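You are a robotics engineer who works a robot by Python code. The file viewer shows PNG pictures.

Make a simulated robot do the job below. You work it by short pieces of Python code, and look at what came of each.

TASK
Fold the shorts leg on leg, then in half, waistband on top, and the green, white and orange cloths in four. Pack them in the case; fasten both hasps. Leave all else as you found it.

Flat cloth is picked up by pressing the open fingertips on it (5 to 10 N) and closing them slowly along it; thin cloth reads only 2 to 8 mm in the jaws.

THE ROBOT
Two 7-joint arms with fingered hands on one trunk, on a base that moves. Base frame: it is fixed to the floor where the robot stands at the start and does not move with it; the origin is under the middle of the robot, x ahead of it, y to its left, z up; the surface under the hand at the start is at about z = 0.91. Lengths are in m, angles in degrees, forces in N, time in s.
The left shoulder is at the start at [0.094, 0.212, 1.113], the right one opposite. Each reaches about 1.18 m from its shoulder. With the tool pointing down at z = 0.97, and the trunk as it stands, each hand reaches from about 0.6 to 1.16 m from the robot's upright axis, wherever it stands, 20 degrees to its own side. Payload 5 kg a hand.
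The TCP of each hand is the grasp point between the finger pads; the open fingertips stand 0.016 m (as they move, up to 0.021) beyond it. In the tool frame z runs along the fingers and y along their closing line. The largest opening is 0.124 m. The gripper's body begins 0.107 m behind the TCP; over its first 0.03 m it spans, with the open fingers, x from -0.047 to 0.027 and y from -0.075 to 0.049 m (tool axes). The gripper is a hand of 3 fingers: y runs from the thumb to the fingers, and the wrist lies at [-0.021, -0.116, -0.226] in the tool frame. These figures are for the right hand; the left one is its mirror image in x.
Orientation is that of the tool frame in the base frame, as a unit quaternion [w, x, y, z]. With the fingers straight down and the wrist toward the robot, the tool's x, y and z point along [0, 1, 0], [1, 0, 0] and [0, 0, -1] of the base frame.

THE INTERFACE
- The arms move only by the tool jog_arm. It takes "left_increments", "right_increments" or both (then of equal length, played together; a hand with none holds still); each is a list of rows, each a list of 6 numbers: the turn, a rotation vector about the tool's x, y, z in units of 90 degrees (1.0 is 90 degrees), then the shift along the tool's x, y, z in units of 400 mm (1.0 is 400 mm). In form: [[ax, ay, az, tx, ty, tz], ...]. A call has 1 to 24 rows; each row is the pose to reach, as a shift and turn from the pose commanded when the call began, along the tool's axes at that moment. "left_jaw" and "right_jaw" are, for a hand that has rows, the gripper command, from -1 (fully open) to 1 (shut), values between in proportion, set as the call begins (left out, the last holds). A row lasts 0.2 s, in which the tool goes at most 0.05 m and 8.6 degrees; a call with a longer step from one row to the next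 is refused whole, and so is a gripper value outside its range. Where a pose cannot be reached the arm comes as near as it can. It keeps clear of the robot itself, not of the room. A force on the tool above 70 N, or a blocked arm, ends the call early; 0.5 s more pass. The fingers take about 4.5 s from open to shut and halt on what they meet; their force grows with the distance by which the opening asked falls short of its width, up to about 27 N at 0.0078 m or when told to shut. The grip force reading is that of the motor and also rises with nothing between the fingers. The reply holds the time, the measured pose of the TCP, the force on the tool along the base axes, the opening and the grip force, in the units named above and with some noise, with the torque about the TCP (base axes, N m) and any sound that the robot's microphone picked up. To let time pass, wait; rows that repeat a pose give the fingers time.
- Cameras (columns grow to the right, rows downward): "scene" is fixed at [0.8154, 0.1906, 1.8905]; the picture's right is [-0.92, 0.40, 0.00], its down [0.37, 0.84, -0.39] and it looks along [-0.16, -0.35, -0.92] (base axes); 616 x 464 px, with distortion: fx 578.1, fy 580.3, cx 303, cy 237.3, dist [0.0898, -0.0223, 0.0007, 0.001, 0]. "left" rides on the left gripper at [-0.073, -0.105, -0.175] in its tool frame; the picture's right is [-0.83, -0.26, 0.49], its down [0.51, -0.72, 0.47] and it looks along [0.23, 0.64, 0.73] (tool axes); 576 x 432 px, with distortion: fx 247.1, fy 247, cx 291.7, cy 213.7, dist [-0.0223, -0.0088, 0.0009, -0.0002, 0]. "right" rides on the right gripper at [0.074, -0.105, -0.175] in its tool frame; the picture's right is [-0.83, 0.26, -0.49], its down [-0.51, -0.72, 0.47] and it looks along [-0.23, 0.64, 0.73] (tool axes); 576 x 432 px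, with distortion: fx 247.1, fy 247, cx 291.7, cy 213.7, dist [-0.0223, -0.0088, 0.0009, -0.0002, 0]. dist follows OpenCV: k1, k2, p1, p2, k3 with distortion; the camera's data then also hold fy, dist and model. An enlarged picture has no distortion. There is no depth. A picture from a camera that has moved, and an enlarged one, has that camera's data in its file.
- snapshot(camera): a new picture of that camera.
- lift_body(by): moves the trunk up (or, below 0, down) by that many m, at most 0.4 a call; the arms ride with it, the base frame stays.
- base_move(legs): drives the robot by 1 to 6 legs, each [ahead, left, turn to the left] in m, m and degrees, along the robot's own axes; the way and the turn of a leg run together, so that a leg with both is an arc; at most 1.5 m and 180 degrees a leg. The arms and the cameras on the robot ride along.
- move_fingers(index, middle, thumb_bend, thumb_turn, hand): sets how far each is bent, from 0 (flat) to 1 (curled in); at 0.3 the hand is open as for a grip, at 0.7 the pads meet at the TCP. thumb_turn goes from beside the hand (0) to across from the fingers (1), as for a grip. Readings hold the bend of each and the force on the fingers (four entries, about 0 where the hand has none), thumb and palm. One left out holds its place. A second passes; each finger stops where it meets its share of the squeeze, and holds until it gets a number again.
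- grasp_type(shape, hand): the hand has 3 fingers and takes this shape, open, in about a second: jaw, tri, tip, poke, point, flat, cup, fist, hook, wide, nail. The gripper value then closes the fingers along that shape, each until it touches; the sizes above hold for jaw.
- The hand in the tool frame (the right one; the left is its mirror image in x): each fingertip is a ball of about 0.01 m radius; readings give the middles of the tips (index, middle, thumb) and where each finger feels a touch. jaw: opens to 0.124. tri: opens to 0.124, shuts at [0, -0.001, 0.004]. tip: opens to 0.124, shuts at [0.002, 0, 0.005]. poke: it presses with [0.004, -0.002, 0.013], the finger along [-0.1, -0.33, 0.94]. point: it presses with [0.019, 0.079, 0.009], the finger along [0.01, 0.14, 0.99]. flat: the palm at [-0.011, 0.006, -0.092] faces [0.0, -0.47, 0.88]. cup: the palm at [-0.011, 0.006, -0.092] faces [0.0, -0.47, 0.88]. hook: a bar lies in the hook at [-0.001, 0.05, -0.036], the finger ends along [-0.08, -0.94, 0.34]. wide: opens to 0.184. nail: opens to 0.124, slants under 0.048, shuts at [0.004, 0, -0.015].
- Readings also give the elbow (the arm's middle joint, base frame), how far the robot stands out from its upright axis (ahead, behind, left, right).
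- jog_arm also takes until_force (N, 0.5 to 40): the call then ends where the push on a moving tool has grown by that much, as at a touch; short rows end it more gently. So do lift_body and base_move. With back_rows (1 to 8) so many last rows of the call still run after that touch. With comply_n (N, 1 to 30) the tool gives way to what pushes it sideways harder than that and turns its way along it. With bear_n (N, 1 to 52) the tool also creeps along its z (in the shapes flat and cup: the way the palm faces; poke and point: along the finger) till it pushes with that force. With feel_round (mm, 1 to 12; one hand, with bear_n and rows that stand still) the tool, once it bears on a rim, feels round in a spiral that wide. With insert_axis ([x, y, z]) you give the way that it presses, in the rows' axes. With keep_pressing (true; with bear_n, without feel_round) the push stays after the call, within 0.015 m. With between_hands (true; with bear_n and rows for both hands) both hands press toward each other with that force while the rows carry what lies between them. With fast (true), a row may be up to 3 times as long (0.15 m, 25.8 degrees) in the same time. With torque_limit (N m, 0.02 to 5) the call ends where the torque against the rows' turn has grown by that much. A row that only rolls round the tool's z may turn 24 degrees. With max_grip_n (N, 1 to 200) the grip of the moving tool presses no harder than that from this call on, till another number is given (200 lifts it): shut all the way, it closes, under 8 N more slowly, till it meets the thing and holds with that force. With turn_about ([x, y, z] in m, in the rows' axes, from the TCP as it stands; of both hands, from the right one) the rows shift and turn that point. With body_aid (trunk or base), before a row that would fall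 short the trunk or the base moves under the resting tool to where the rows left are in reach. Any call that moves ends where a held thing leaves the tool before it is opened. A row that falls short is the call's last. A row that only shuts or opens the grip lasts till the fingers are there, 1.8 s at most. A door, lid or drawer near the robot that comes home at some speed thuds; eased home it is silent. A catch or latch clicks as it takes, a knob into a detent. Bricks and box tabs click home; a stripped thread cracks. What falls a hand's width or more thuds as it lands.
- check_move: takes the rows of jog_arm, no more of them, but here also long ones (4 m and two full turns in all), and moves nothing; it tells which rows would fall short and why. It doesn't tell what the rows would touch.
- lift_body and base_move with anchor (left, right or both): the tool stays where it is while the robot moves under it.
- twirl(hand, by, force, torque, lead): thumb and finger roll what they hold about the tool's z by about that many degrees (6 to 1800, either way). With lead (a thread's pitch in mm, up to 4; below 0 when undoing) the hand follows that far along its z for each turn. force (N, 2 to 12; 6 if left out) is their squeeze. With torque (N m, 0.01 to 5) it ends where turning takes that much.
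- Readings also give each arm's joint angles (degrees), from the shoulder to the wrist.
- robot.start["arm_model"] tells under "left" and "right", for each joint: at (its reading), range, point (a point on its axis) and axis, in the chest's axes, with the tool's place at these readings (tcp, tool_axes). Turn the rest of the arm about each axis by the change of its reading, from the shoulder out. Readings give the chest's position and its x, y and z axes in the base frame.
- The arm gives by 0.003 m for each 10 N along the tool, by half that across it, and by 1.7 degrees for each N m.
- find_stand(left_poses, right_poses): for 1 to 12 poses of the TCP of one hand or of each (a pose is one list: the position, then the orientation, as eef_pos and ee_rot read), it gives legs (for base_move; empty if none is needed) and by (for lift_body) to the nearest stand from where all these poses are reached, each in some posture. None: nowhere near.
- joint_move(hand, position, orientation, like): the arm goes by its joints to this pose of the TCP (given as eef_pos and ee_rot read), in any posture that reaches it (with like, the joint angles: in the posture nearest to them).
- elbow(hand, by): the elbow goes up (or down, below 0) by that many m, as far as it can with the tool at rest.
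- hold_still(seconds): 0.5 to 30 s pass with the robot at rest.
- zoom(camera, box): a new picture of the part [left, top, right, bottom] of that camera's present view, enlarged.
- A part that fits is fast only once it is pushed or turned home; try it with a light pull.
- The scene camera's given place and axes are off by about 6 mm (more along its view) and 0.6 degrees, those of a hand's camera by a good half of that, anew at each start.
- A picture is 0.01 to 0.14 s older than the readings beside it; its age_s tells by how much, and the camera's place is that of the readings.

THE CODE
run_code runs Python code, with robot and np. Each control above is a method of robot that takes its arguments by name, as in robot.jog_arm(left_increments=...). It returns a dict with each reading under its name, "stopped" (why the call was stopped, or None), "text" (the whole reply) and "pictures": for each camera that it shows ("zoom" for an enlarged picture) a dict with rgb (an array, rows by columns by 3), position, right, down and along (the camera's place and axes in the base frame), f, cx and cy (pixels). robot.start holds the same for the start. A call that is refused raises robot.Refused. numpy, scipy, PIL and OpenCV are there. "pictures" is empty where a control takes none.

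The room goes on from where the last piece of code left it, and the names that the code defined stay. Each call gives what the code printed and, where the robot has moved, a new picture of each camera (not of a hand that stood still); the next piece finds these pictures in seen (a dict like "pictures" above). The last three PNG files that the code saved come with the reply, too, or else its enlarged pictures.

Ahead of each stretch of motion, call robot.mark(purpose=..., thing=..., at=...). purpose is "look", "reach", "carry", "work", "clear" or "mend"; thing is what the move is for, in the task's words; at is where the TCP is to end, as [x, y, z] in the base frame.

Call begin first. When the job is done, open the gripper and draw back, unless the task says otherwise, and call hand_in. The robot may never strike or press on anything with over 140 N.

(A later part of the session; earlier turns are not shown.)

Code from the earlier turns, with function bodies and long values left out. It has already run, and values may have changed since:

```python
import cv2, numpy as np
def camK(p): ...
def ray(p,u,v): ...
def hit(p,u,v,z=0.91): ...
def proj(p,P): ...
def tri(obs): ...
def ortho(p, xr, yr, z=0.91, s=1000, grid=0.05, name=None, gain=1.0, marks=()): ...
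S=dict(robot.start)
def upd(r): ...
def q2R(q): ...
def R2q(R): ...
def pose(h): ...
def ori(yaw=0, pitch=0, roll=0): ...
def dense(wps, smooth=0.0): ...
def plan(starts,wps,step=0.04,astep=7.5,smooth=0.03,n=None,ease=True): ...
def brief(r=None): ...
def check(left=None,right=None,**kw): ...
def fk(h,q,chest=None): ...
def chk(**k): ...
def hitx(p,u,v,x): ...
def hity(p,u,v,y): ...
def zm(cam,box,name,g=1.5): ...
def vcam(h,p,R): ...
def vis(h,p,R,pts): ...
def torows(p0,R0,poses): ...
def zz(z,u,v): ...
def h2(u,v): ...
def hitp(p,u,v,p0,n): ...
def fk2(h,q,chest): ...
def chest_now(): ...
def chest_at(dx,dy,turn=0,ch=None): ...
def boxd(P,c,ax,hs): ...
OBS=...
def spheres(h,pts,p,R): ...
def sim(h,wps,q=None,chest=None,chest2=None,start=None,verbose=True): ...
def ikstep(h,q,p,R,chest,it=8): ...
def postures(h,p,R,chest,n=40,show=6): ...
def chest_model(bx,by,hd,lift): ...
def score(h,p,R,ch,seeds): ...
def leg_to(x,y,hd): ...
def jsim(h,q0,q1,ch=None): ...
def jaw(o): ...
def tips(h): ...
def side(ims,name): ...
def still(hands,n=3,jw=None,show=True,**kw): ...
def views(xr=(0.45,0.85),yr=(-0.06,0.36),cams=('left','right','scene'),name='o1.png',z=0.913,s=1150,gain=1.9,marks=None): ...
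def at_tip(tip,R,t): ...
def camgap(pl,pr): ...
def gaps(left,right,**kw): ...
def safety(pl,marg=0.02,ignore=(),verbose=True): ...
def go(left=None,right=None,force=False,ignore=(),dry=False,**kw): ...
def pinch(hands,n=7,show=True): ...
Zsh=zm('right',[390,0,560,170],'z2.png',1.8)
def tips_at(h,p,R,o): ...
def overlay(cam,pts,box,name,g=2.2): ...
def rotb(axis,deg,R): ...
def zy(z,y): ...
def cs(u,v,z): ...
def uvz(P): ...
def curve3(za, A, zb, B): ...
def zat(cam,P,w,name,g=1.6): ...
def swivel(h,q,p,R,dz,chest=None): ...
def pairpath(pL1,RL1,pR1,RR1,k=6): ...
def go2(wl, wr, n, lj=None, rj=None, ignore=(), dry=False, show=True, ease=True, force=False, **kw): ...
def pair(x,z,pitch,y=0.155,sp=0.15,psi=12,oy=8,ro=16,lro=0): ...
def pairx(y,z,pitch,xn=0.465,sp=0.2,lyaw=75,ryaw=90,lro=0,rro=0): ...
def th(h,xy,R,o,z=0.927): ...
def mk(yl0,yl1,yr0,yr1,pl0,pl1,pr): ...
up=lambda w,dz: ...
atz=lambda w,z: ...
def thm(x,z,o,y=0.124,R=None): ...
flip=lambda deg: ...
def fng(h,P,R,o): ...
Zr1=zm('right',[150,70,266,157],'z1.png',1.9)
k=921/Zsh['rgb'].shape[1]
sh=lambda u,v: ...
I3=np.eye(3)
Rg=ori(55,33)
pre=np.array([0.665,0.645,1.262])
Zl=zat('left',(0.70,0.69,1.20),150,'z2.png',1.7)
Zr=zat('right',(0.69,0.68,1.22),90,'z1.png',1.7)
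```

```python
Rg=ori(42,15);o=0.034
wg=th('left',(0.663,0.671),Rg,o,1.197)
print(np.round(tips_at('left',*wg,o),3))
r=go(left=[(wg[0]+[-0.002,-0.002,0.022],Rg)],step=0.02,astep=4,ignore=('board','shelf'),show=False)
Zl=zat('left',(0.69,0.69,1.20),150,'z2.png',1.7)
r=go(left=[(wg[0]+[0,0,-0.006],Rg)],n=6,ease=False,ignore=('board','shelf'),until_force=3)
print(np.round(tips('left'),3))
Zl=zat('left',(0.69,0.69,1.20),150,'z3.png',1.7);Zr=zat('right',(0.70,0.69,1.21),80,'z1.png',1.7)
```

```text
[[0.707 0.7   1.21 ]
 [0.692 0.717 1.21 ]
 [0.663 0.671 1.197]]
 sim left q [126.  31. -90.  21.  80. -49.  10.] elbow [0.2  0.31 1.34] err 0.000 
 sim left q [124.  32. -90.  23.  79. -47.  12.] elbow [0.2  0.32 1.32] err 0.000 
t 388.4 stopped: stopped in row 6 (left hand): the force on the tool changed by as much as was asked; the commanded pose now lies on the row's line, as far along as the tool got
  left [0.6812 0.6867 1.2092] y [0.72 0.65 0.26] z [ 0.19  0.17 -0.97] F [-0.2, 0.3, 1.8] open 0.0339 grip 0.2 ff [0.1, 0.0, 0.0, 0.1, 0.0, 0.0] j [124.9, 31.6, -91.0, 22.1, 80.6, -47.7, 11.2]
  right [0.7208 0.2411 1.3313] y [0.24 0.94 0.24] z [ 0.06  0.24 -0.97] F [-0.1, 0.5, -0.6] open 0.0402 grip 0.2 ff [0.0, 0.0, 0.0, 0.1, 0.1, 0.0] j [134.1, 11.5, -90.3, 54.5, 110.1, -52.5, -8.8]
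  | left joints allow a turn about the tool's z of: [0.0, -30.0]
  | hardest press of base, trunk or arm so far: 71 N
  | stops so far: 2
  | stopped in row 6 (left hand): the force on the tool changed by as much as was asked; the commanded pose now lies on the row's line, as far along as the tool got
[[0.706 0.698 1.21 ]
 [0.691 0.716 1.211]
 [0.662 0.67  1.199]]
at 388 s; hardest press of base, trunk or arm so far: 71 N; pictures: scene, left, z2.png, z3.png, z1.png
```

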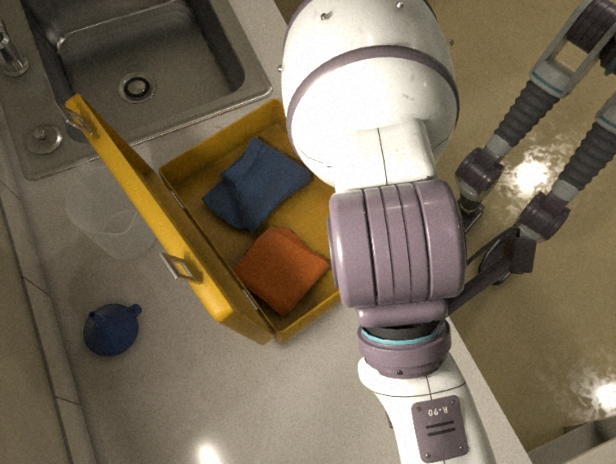

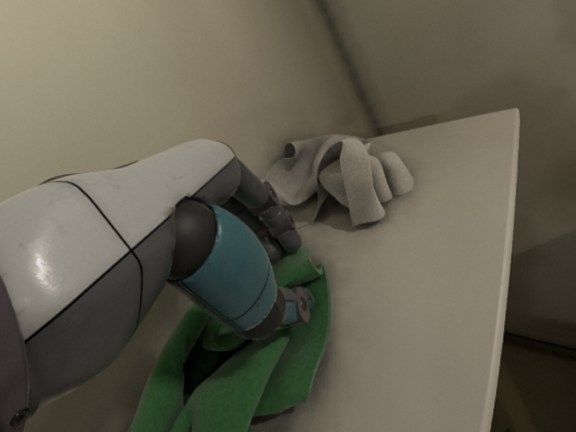

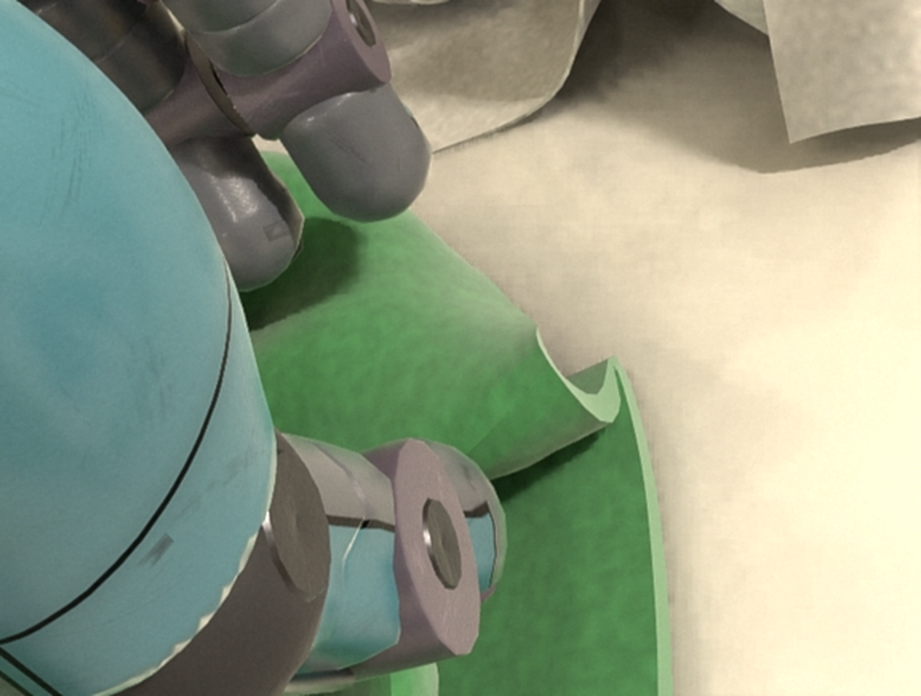

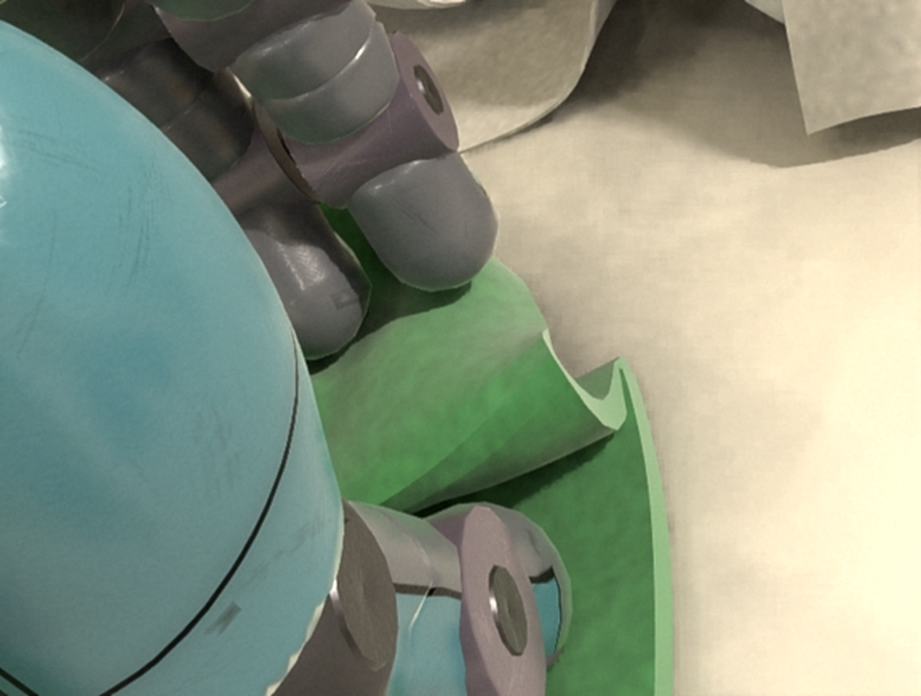

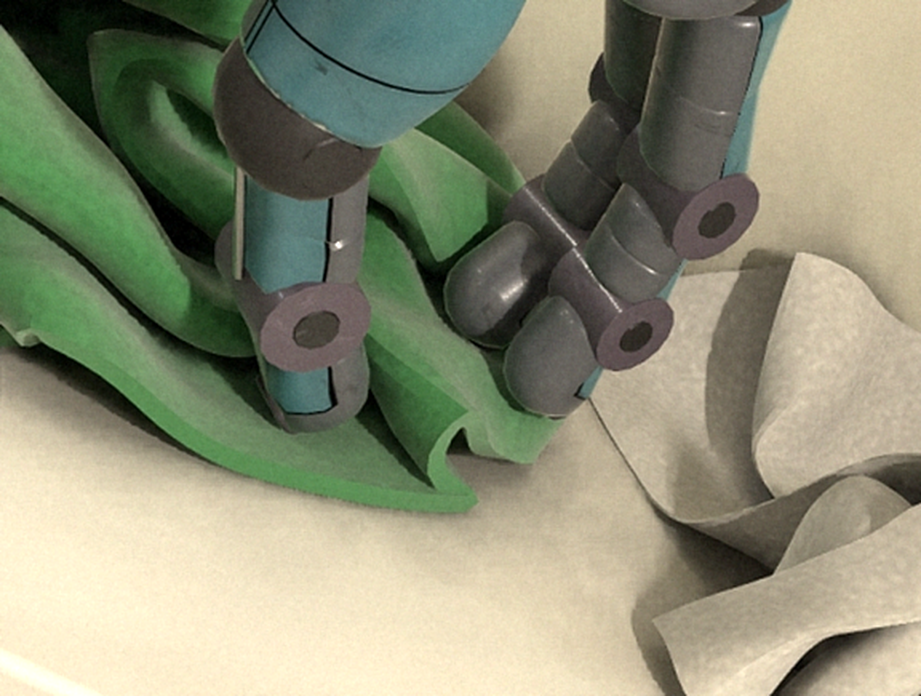

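```python
r=still(['left'],4,1,bear_n=4)
p0,R0_=pose('left')
robot.mark(purpose='carry',thing='green cloth',at=[0.66,0.60,1.36])
if S['left_finger_force']>15:
    r=go(left=[(p0+[-0.002,-0.012,0.04],R0_),((0.665,0.63,1.32),ori(42,22)),((0.655,0.60,1.37),ori(42,26))],step=0.025,ignore=('board','shelf'))
Zr=zat('right',(0.65,0.65,1.26),200,'z1.png',1.7)
```

```text
t 390.7 stopped: None
  left [0.682  0.6874 1.2056] y [0.72 0.65 0.26] z [ 0.2   0.17 -0.97] F [0.7, 0.6, 3.9] open 0.0 grip 26.9 ff [0.0, 0.0, 0.0, 0.1, 0.0, 0.0] j [124.5, 31.4, -90.8, 21.7, 80.6, -47.2, 10.9]
  right [0.7203 0.241  1.3318] y [0.24 0.94 0.25] z [ 0.06  0.24 -0.97] F [-0.4, 0.8, -0.4] open 0.0402 grip 0.2 ff [0.0, 0.0, 0.0, 0.0, 0.0, 0.1] j [134.1, 11.5, -90.3, 54.5, 110.1, -52.5, -8.8]
  | left joints allow a turn about the tool's z of: [10.0, -30.0]
  | hardest press of base, trunk or arm so far: 71 N
  | stops so far: 2
 sim left q [136.  45. -93.  59.  61. -54.  38.] elbow [0.08 0.37 1.38] err 0.000 
t 393.0 stopped: None
  left [0.6557 0.5994 1.3685] y [0.67 0.61 0.43] z [ 0.32  0.3  -0.9 ] F [-0.3, 0.1, 0.3] open 0.0 grip 27.2 ff [0.0, 0.0, 0.0, 0.1, 0.0, 0.1] j [137.7, 45.1, -96.4, 58.8, 62.2, -53.7, 39.5]
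  right [0.7208 0.241  1.3312] y [0.24 0.94 0.25] z [ 0.06  0.24 -0.97] F [-0.3, 0.6, -0.1] open 0.0402 grip 0.0 ff [0.0, 0.0, 0.1, 0.0, 0.0, 0.0] j [133.9, 11.5, -89.8, 54.5, 109.6, -52.7, -8.7]
  | left joints allow a turn about the tool's z of: [60.0, -80.0]
  | hardest press of base, trunk or arm so far: 71 N
  | stops so far: 2
at 393 s; hardest press of base, trunk or arm so far: 71 N; pictures: scene, left, z1.png
```

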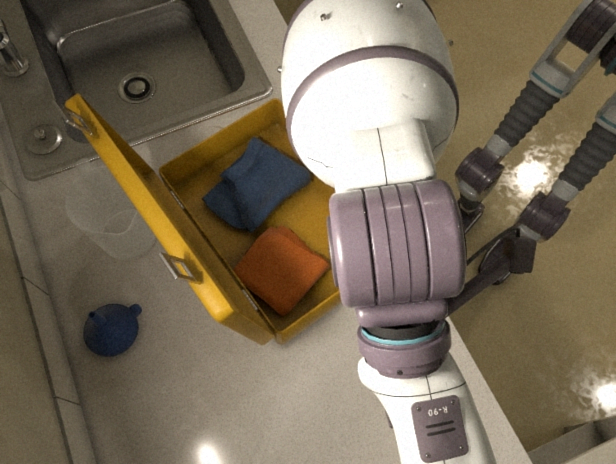

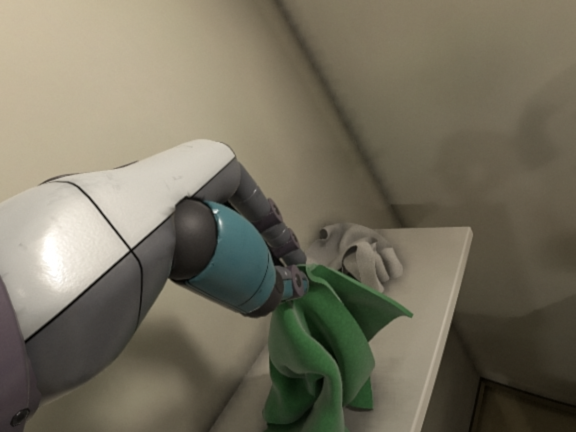

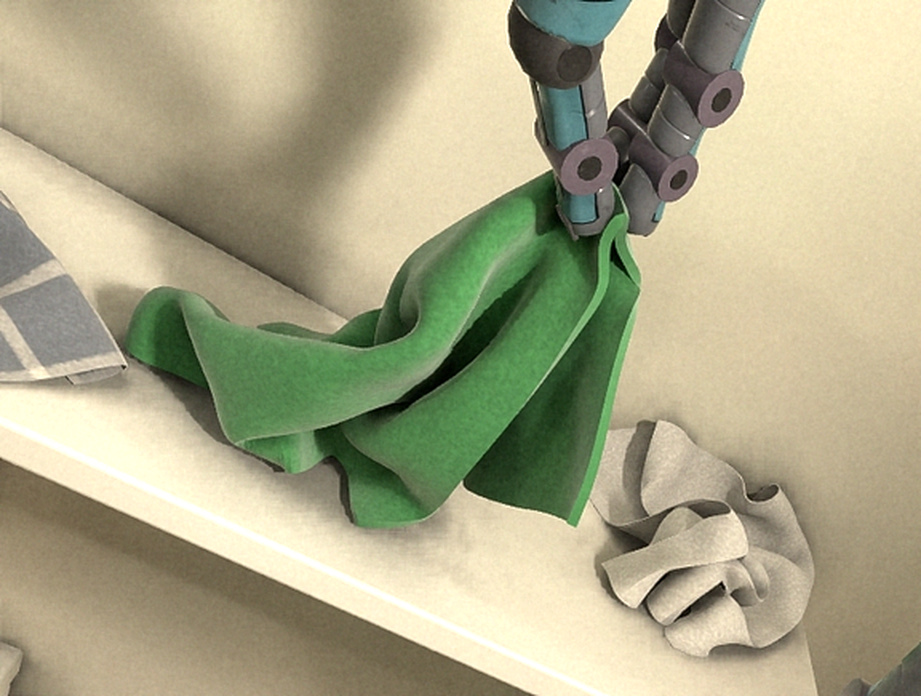

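```python
wl=[((0.675,0.55,1.44),ori(40,28)),((0.68,0.42,1.44),ori(30,28)),((0.67,0.28,1.39),ori(12,26)),((0.66,0.22,1.36),ori(0,24))]
wr=[((0.70,0.14,1.30),ori(72,14)),((0.66,0.02,1.27),ori(65,16,10)),((0.63,-0.04,1.24),ori(55,16,25)),((0.62,-0.05,1.22),ori(50,16,35))]
robot.mark(purpose='carry',thing='green cloth',at=[0.66,0.22,1.36])
r=go2(wl,wr,18)
r=upd(robot.hold_still(seconds=1.0))
Zr=zat('right',(0.66,0.22,1.17),330,'z1.png',1.7);Zl=zat('left',(0.66,0.2,1.2),330,'z2.png',1.7);Zs=zat('scene',(0.68,0.18,1.2),240,'z3.png',1.3)
```

```text
sim left q [131.  48. -81.  93.  76. -55.  29.] elbow [0.07 0.38 1.36] err 0.000 
 sim right q [120.  58. -84. 110. 104. -36.  30.] elbow [ 0.49 -0.68  1.29] err 0.000 
 spacing 0.307..0.435 rows needed 12.4
t 397.8 stopped: None
  left [0.6585 0.2208 1.3587] y [0.91 0.   0.41] z [ 0.41 -0.   -0.91] F [0.1, 0.0, 0.1] open 0.0 grip 27.1 ff [0.0, 0.0, 0.0, 0.1, 0.0, 0.1] j [138.1, 48.3, -90.8, 93.8, 79.0, -49.1, 30.7]
  right [ 0.6194 -0.0509  1.2199] y [0.62 0.74 0.28] z [-0.29  0.54 -0.79] F [0.0, 0.4, -1.1] open 0.0402 grip 0.0 ff [0.0, 0.0, 0.0, 0.0, 0.0, 0.0] j [128.6, 58.3, -95.1, 109.7, 108.1, -31.6, 27.6]
  | left joints allow a turn about the tool's z of: [170.0, -180.0]
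  | right joints allow a turn about the tool's z of: [180.0, -190.0]
  | hardest press of base, trunk or arm so far: 71 N
  | stops so far: 2
at 400 s; hardest press of base, trunk or arm so far: 71 N; pictures: scene, right, left, z1.png, z2.png, z3.png
```

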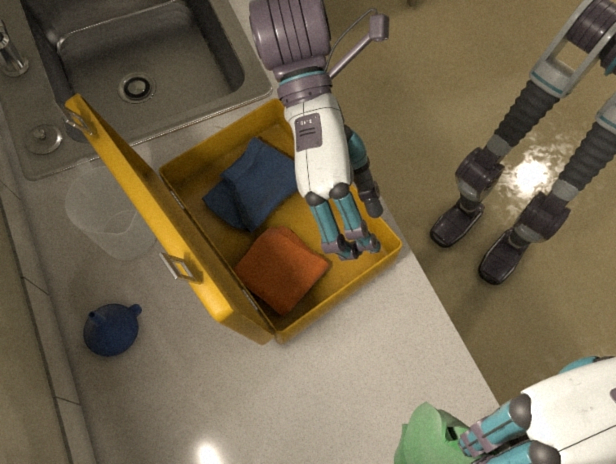

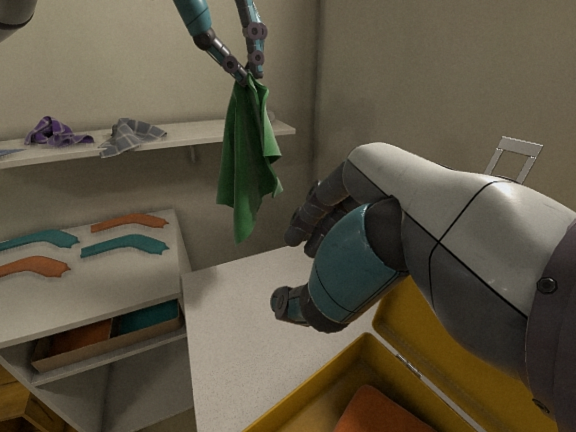

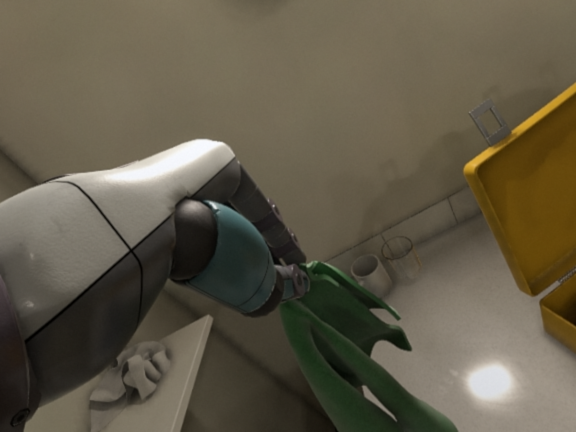

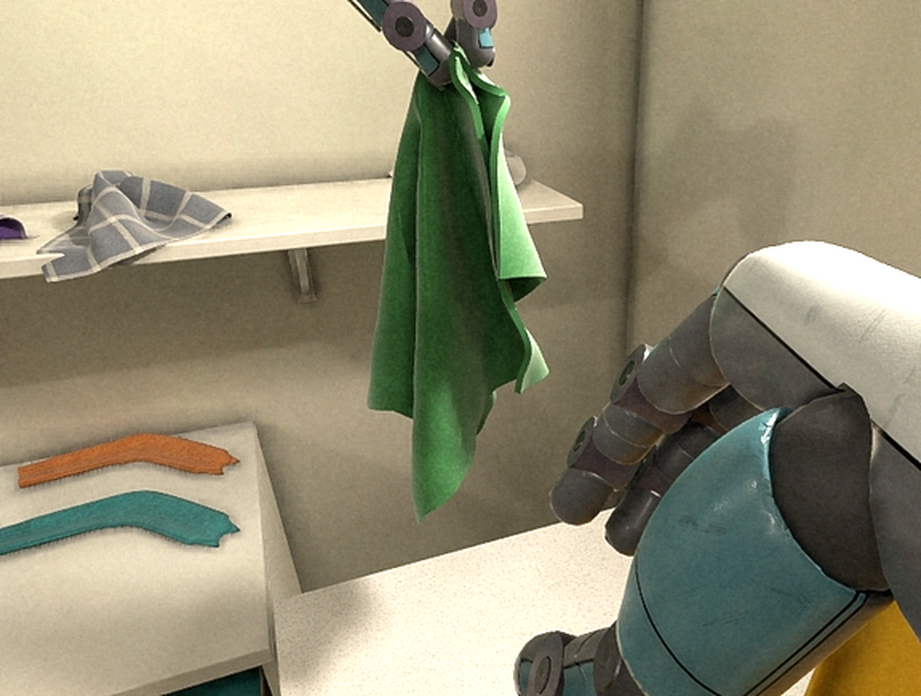

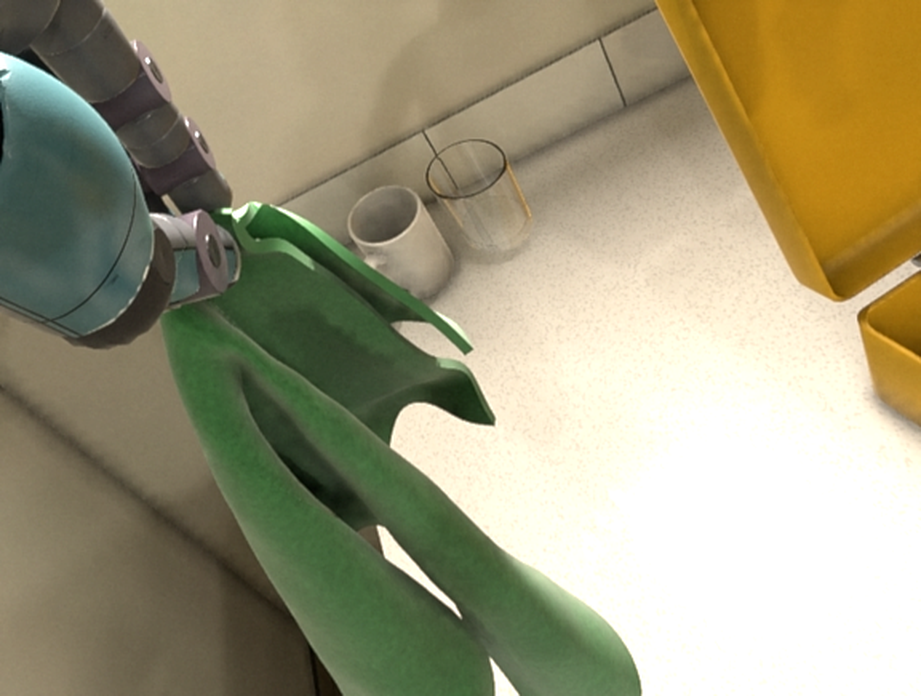

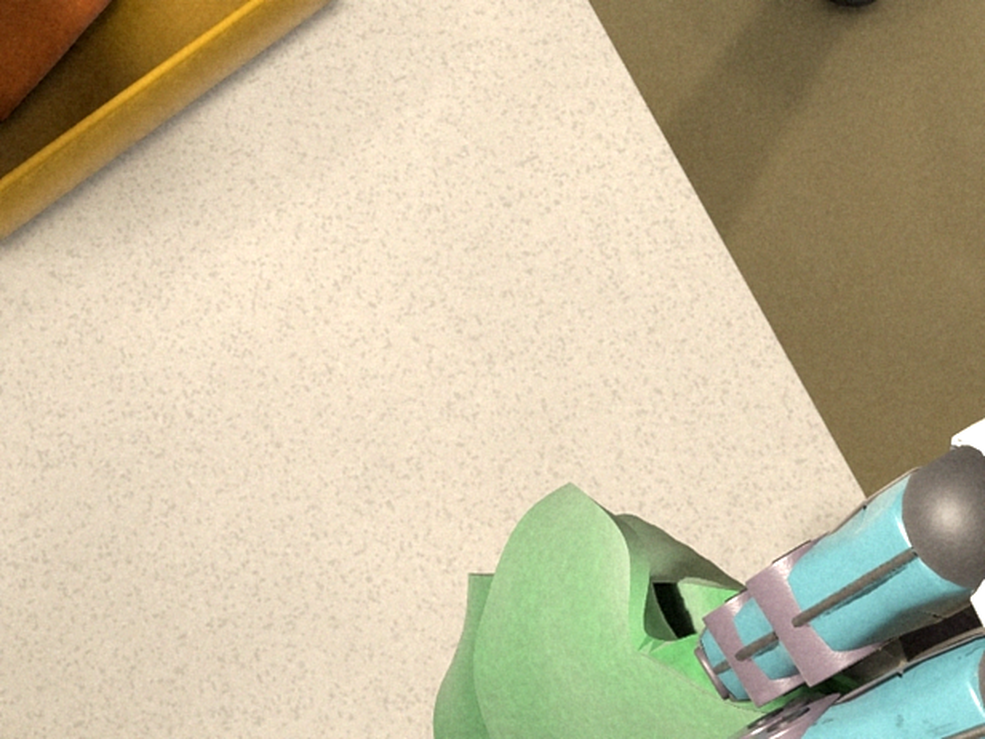

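```python
pL0,RL0=pose('left')
Ga=tri([zz(Zr,497,278),zz(Zl,470,350),zz(Zs,570,484)]);print('Ga',Ga,np.linalg.norm(Ga[0]-pL0))
print('Ga r+l',tri([zz(Zr,497,278),zz(Zl,470,350)]))
Gb=tri([zz(Zr,518,392),zz(Zl,493,423)]);print('Gb',Gb,np.linalg.norm(Gb[0]-pL0),np.ravel(proj(Zs,Gb[0]))*1.6)
for y in (0.14,0.18,0.22,0.26,0.3):print(y,'low',hity(*zz(Zr,418,520),y).round(3),'d',hity(*zz(Zr,368,405),y).round(3))
Zr1=zm('right',[200,70,310,250],'z1.png',2.0);Zl1=zm('left',[290,250,440,380],'z2.png',2.2)
```

```text
Ga (array([0.6622, 0.1684, 1.2393]), [0.004550725062989323, 0.003385540925593139, 0.0020181020575088487]) 0.130480401369784
Ga r+l (array([0.6632, 0.1676, 1.2388]), [0.003847440115744183, 0.003847440115744351])
Gb (array([0.6796, 0.1808, 1.1563]), [0.001257180879669592, 0.0012571808796696567]) 0.20750130123015917 [475.1324 583.3572]
0.14 low [0.598 0.14  1.105] d [0.581 0.14  1.19 ]
0.18 low [0.604 0.18  1.074] d [0.584 0.18  1.169]
0.22 low [0.609 0.22  1.042] d [0.588 0.22  1.148]
0.26 low [0.615 0.26  1.011] d [0.591 0.26  1.127]
0.3 low [0.621 0.3   0.979] d [0.595 0.3   1.105]
at 402 s; hardest press of base, trunk or arm so far: 71 N; pictures: z1.png, z2.png
```

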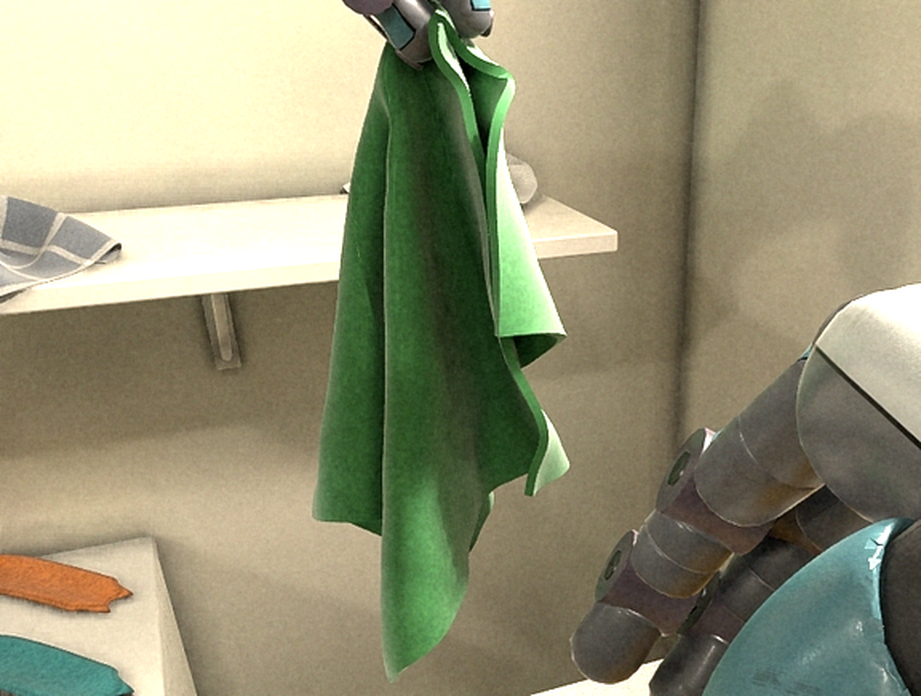

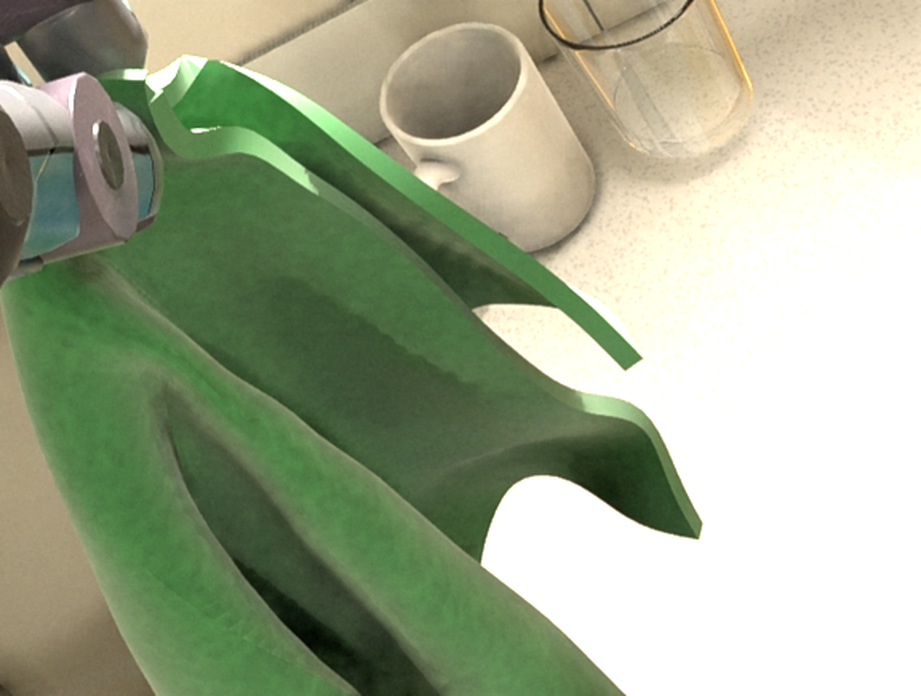

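```python
pL0,RL0=pose('left');pL=np.array([0.66,0.21,1.35]);RL=ori(35,24);T=RL@RL0.T
Gn=pL+T@(Gb[0]-pL0);print(Gn)
RR=ori(8,0,78)
pre=Gn+[0,0,0.016]-0.05*RR[:,2]
wl=[(pL0*0.5+pL*0.5,ori(18,24)),(pL,RL)];wr=[((0.64,0.03,1.2),ori(32,8,58)),(pre,RR)]
sim('right',wr+[(Gn+0.016*RR[:,2]+[0,0,0.016],RR)])
robot.mark(purpose='reach',thing='green cloth',at=[float(x) for x in Gn])
r=go2(wl,wr,12)
r=upd(robot.hold_still(seconds=0.8))
Zr=zat('right',Gn,220,'z1.png',1.9);Zl=zat('left',Gn,170,'z2.png',1.9);Zs=zat('scene',Gn,140,'z3.png',1.3)
```

```text
[0.6988 0.1889 1.1473]
    right [0.64 0.03 1.2 ] q [ 126.   52. -100.  106.   96.  -16.   63.] elbow [ 0.51 -0.63  1.31] err 0.000
    right [0.706 0.14  1.174] q [ 93.  36. -66. 100.  28. -30. 127.] elbow [ 0.52 -0.52  1.12] err 0.000
    right [0.697 0.204 1.16 ] q [ 91.  28. -65.  94.  25. -32. 127.] elbow [ 0.52 -0.46  1.09] err 0.000
   clear {'counter': (0.099, 'elbow'), 'case': (0.042, 'elbow'), 'lid': (0.059, 'fing')}
 sim left q [138.  39. -91.  98.  52. -80.  71.] elbow [0.12 0.34 1.41] err 0.000 
 sim right q [ 92.  36. -66. 100.  28. -30. 127.] elbow [ 0.52 -0.52  1.12] err 0.000 
 spacing 0.195..0.301 rows needed 8.8
t 404.9 stopped: None
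  left [0.6602 0.2101 1.3501] y [0.75 0.52 0.41] z [ 0.34  0.23 -0.91] F [-0.2, 0.3, 0.2] open 0.0 grip 27.5 ff [0.0, 0.1, 0.0, 0.0, 0.1, 0.1] j [142.7, 39.2, -96.8, 98.3, 54.7, -76.6, 73.4]
  right [0.7062 0.1406 1.1747] y [0.99 0.14 0.  ] z [-0.14  0.97 -0.21] F [0.4, 0.1, -0.3] open 0.0402 grip 0.1 ff [0.1, 0.0, 0.0, 0.0, 0.1, 0.0] j [94.0, 36.9, -68.1, 99.5, 27.4, -29.6, 129.4]
  | left joints allow a turn about the tool's z of: [210.0, -130.0]
  | right joints allow a turn about the tool's z of: [160.0, -360.0]
  | hardest press of base, trunk or arm so far: 71 N
  | stops so far: 2
at 406 s; hardest press of base, trunk or arm so far: 71 N; pictures: scene, right, left, z1.png, z2.png, z3.png
```

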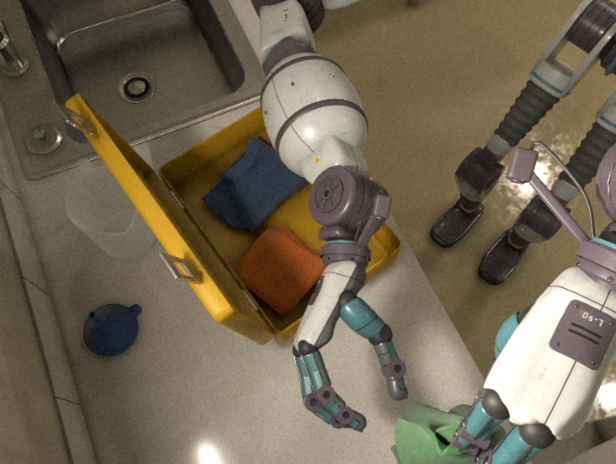

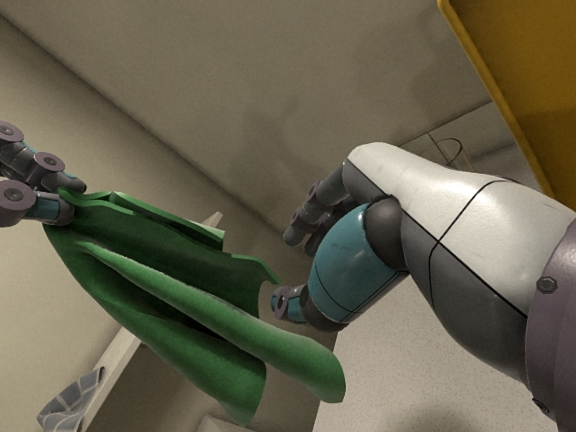

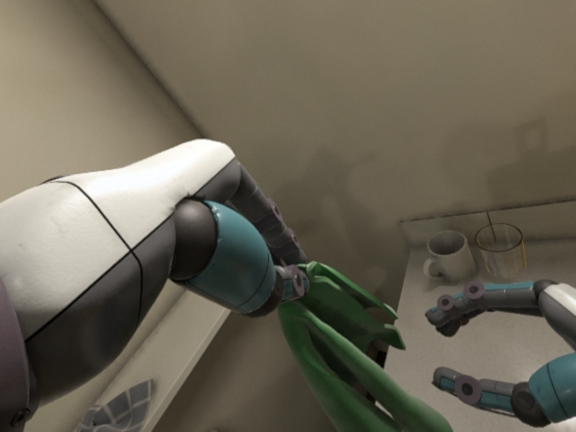

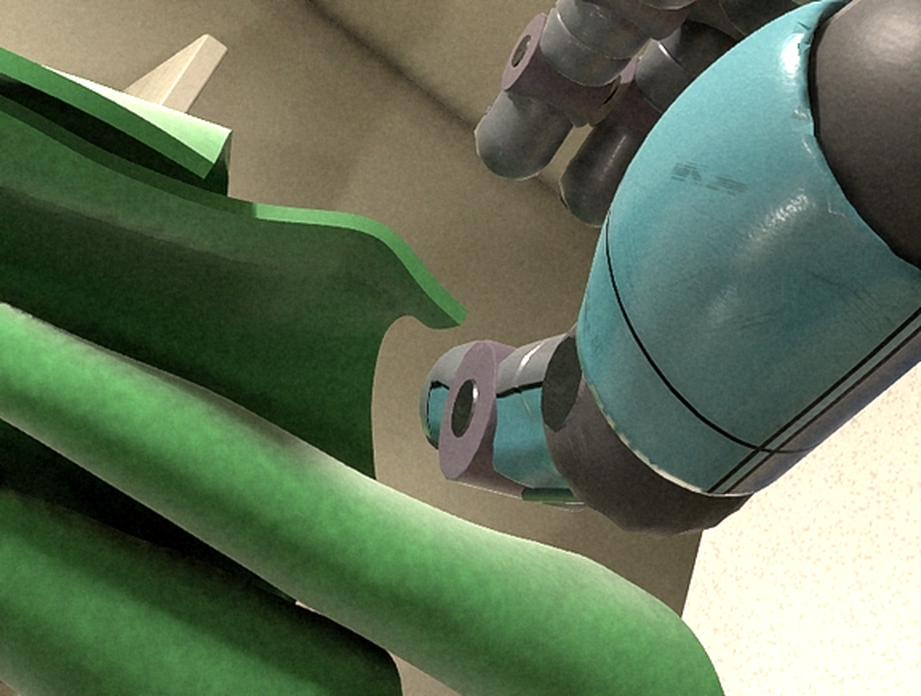

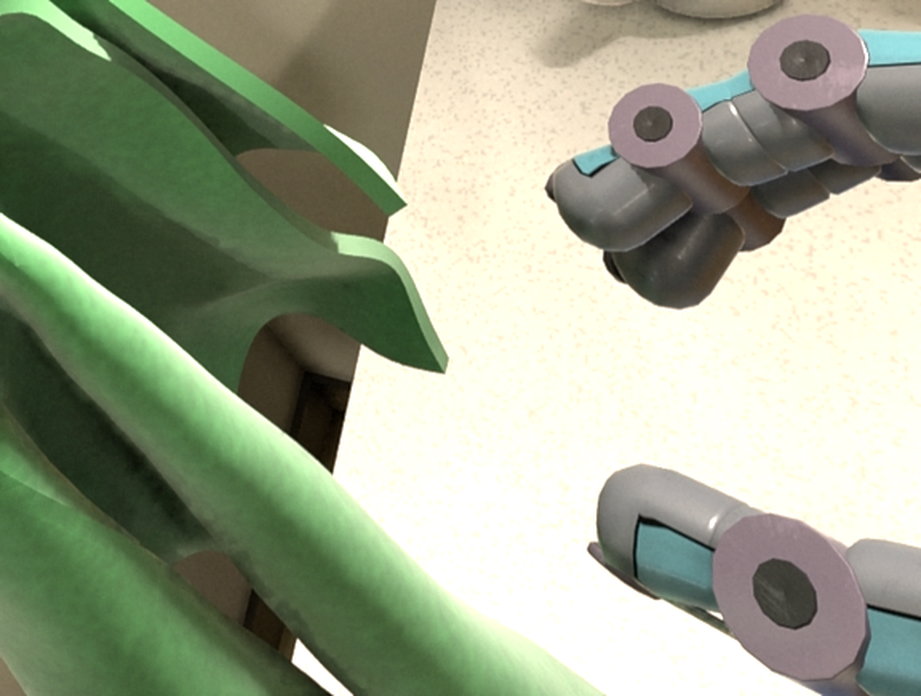

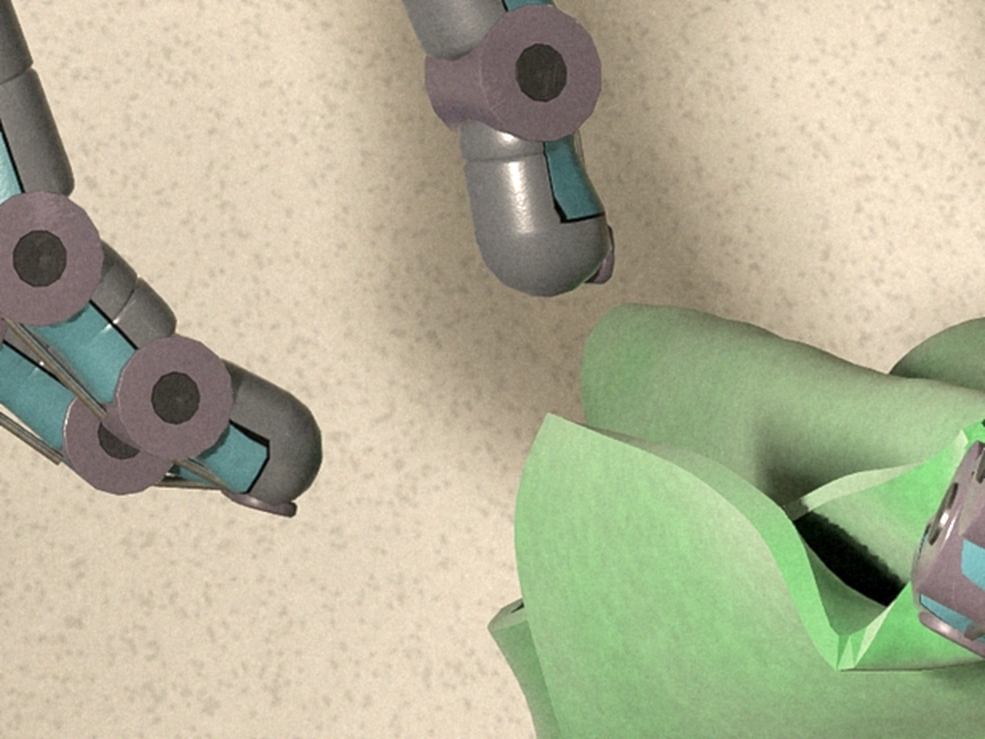

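```python
pRn,RRn=pose('right');tl_=lambda P:(RRn.T@(P-pRn)).round(3)
G,e=tri([zz(Zr,463,320),zz(Zl,445,367)]);print(G,e,tl_(G))
E=curve3(Zr,[(425,275),(385,235),(330,216),(260,210)],Zl,[(445,367),(420,310),(400,265),(375,246),(340,240),(290,225),(230,155),(170,85),(100,45)]);print([tl_(e) for e in E])
H=curve3(Zr,[(430,326),(405,316),(382,345),(373,420)],Zl,[(445,367),(400,362),(350,335),(300,315),(265,322),(245,355),(238,395)]);print([tl_(e) for e in H])
B=curve3(Zr,[(200,385),(300,440),(400,495),(480,525)],Zl,[(0,215),(100,285),(200,365),(300,445),(380,535),(450,600),(580,690)]);print([tl_(e) for e in B])
print([np.ravel(proj(Zl,t))*1.6 for t in tips('right')])
```

```text
[0.6971 0.1865 1.151 ] [0.006001812389529869, 0.006001812389529821] [-0.013 -0.002  0.051]
(425, 275) [0.731 0.247 1.135] 0.0001 [275. 207.]
(385, 235) [0.739 0.258 1.149] 0.0001 [228. 153.]
(330, 216) [0.73  0.248 1.172] 0.0 [215. 137.]
(260, 210) [0.712 0.227 1.199] 0.0 [224. 148.]
[array([-0.017,  0.04 ,  0.108]), array([-0.002,  0.049,  0.115]), array([0.02 , 0.039, 0.101]), array([0.042, 0.019, 0.078])]
(430, 326) [0.691 0.182 1.162] 0.0045 [445. 367.]
(405, 316) [0.688 0.178 1.171] 0.005 [445. 367.]
(382, 345) [0.697 0.224 1.15 ] 0.0013 [300. 315.]
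(373, 420) [0.685 0.246 1.132] 0.0 [242. 371.]
[array([-0.003, -0.008,  0.045]), array([ 0.005, -0.012,  0.04 ]), array([-0.006,  0.003,  0.087]), array([-0.019, -0.005,  0.114])]
(200, 385) [0.669 0.236 1.187] 0.0 [164. 336.]
(300, 440) [0.667 0.224 1.161] 0.0 [256. 410.]
(400, 495) [0.666 0.218 1.131] 0.0 [329. 478.]
(480, 525) [0.671 0.226 1.098] 0.0 [355. 507.]
[array([ 0.034, -0.023,  0.095]), array([ 0.005, -0.027,  0.089]), array([-0.025, -0.028,  0.089]), array([-0.056, -0.022,  0.103])]
[array([589.9904, 148.0798]), array([646.8659, 205.1397]), array([644.1447, 454.3599])]
at 406 s; hardest press of base, trunk or arm so far: 71 N; pictures: none, as the robot has not moved
```

```python
sh_=lambda L,d=(17,55):[(u-d[0],v-d[1]) for u,v in L]
G,e=tri([zz(Zr,463,320),zz(Zl,*sh_([(445,367)])[0])]);print(G,e,tl_(G))
E=curve3(Zr,[(425,275),(385,235),(330,216),(260,210)],Zl,sh_([(445,367),(420,310),(400,265),(375,246),(340,240),(290,225)]));print([tl_(e) for e in E])
H=curve3(Zr,[(430,326),(405,316),(382,345),(373,420)],Zl,sh_([(445,367),(400,362),(350,335),(300,315),(265,322),(245,355),(238,395)]));print([tl_(e) for e in H])
```

```text
[0.7053 0.1943 1.1473] [0.0008369647378901193, 0.0008369647378902056] [-0.015  0.007  0.058]
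(425, 275) [0.711 0.196 1.162] 0.0 [402. 253.]
(385, 235) [0.714 0.196 1.177] 0.0 [382. 209.]
(330, 216) [0.709 0.194 1.193] 0.0 [358. 191.]
(260, 210) [0.695 0.179 1.214] 0.0 [377. 205.]
[array([-0.001,  0.013,  0.056]), array([0.014, 0.016, 0.052]), array([0.03 , 0.011, 0.048]), array([ 0.048, -0.005,  0.03 ])]
(430, 326) [0.701 0.196 1.155] 0.0 [406. 310.]
(405, 316) [0.712 0.234 1.143] 0.0 [292. 264.]
(382, 345) [0.707 0.251 1.137] 0.0 [238. 283.]
(373, 420) [0.691 0.257 1.127] 0.003 [221. 340.]
[array([-0.007,  0.003,  0.059]), array([-0.012,  0.019,  0.096]), array([-0.014,  0.016,  0.115]), array([-0.022,  0.001,  0.125])]
at 406 s; hardest press of base, trunk or arm so far: 71 N; pictures: none, as the robot has not moved
```

```python
pR=pRn+RRn@np.array([0.003,0.014,0.073])
r=go(right=[(pRn+RRn@np.array([0.002,0.012,0.035]),RRn),(pR,RRn)],step=0.02,rj=jaw(0.033),show=False)
Zr=zat('right',pR,170,'z1.png',2.0);Zl=zat('left',pR,150,'z2.png',1.9)
```

```text
sim right q [ 93.  27. -66.  91.  25. -30. 126.] elbow [ 0.53 -0.45  1.1 ] err 0.000
at 408 s; hardest press of base, trunk or arm so far: 71 N; pictures: scene, right, z1.png, z2.png
```

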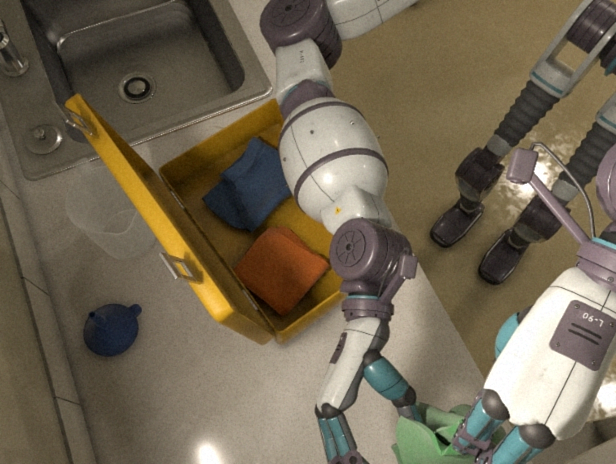

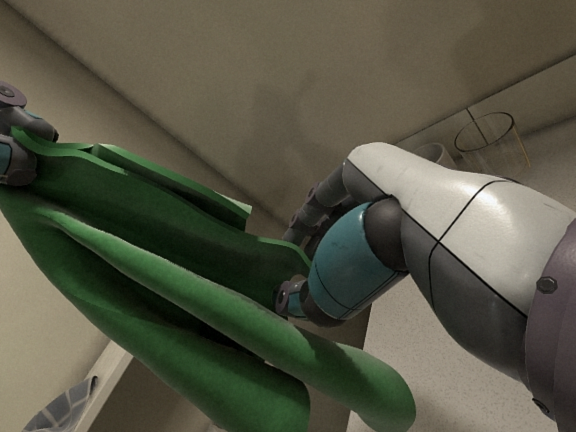

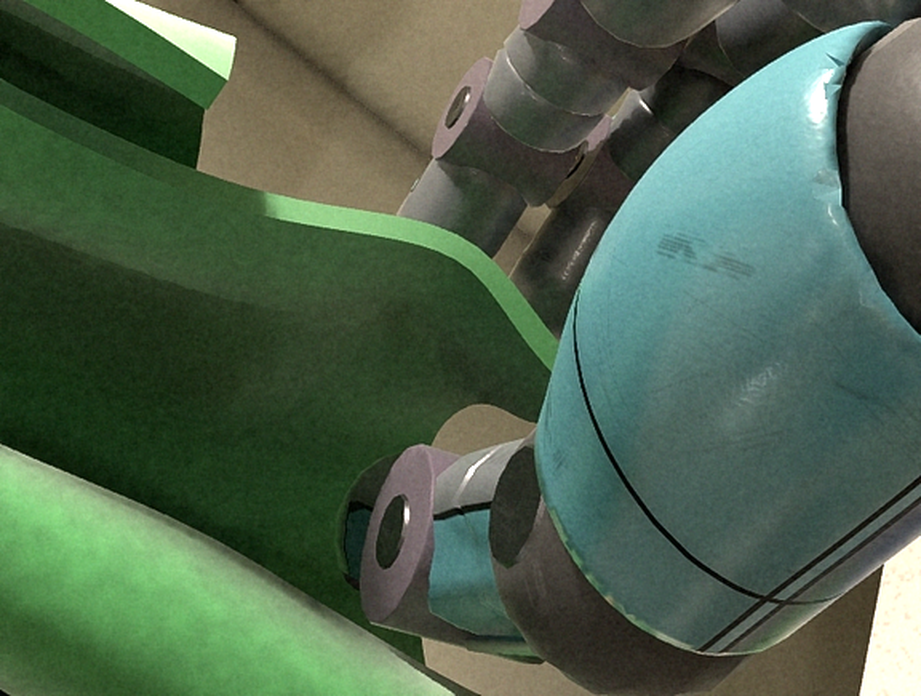

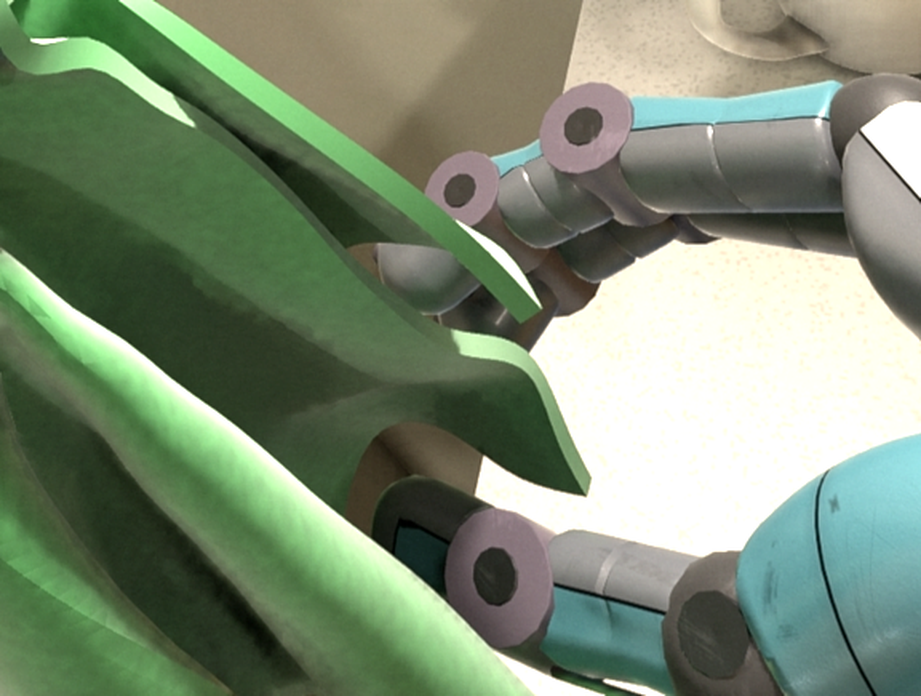

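```python
r=go(right=[(pR-0.004*RRn[:,2],RRn)],rj=1,n=6,ease=False,show=False);r=still(['right'],2,1,show=False);print(S['right_finger_force'])
assert S['right_finger_force']>15
pR1=np.array([0.73,0.10,1.33]);pL1=np.array([0.585,0.225,1.30])
wl,wr=pairpath(pL1,ori(15,24),pR1,ori(50,15,12))
robot.mark(purpose='work',thing='green cloth',at=pR1.tolist())
r=go2(wl,wr,14)
Zr=zat('right',(0.62,0.2,1.2),330,'z1.png',1.7);Zl=zat('left',(0.64,0.17,1.2),330,'z2.png',1.7);Zs=zat('scene',(0.66,0.16,1.2),240,'z3.png',1.3)
```

```text
sim right q [ 92.  28. -65.  92.  26. -31. 125.] elbow [ 0.53 -0.45  1.1 ] err 0.000 
27.2
 sim left q [133.  55. -87. 111.  58. -63.  56.] elbow [0.01 0.4  1.35] err 0.000 
 sim right q [138.  31. -95.  81.  95. -48.  31.] elbow [ 0.52 -0.48  1.42] err 0.000 
 spacing 0.191..0.194 rows needed 10.8
t 415.4 stopped: None
  left [0.5863 0.2217 1.3022] y [0.88 0.23 0.41] z [ 0.4   0.1  -0.91] F [7.9, -7.6, 3.3] open 0.0 grip 26.6 ff [0.0, 0.1, 0.0, 0.0, 0.1, 0.0] j [139.8, 55.1, -95.3, 110.9, 59.5, -58.9, 58.1]
  right [0.7271 0.1018 1.3284] y [0.62 0.74 0.26] z [ 0.01  0.33 -0.94] F [-8.3, 8.9, -4.2] open 0.0 grip 27.3 ff [0.1, 0.0, 0.0, 0.0, 0.1, 0.0] j [143.7, 30.6, -103.8, 81.4, 100.6, -42.8, 30.6]
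  | left joints allow a turn about the tool's z of: [210.0, -130.0]
  | right joints allow a turn about the tool's z of: [140.0, -100.0]
  | hardest press of base, trunk or arm so far: 71 N
  | stops so far: 2
at 416 s; hardest press of base, trunk or arm so far: 71 N; pictures: scene, right, left, z1.png, z2.png, z3.png
```

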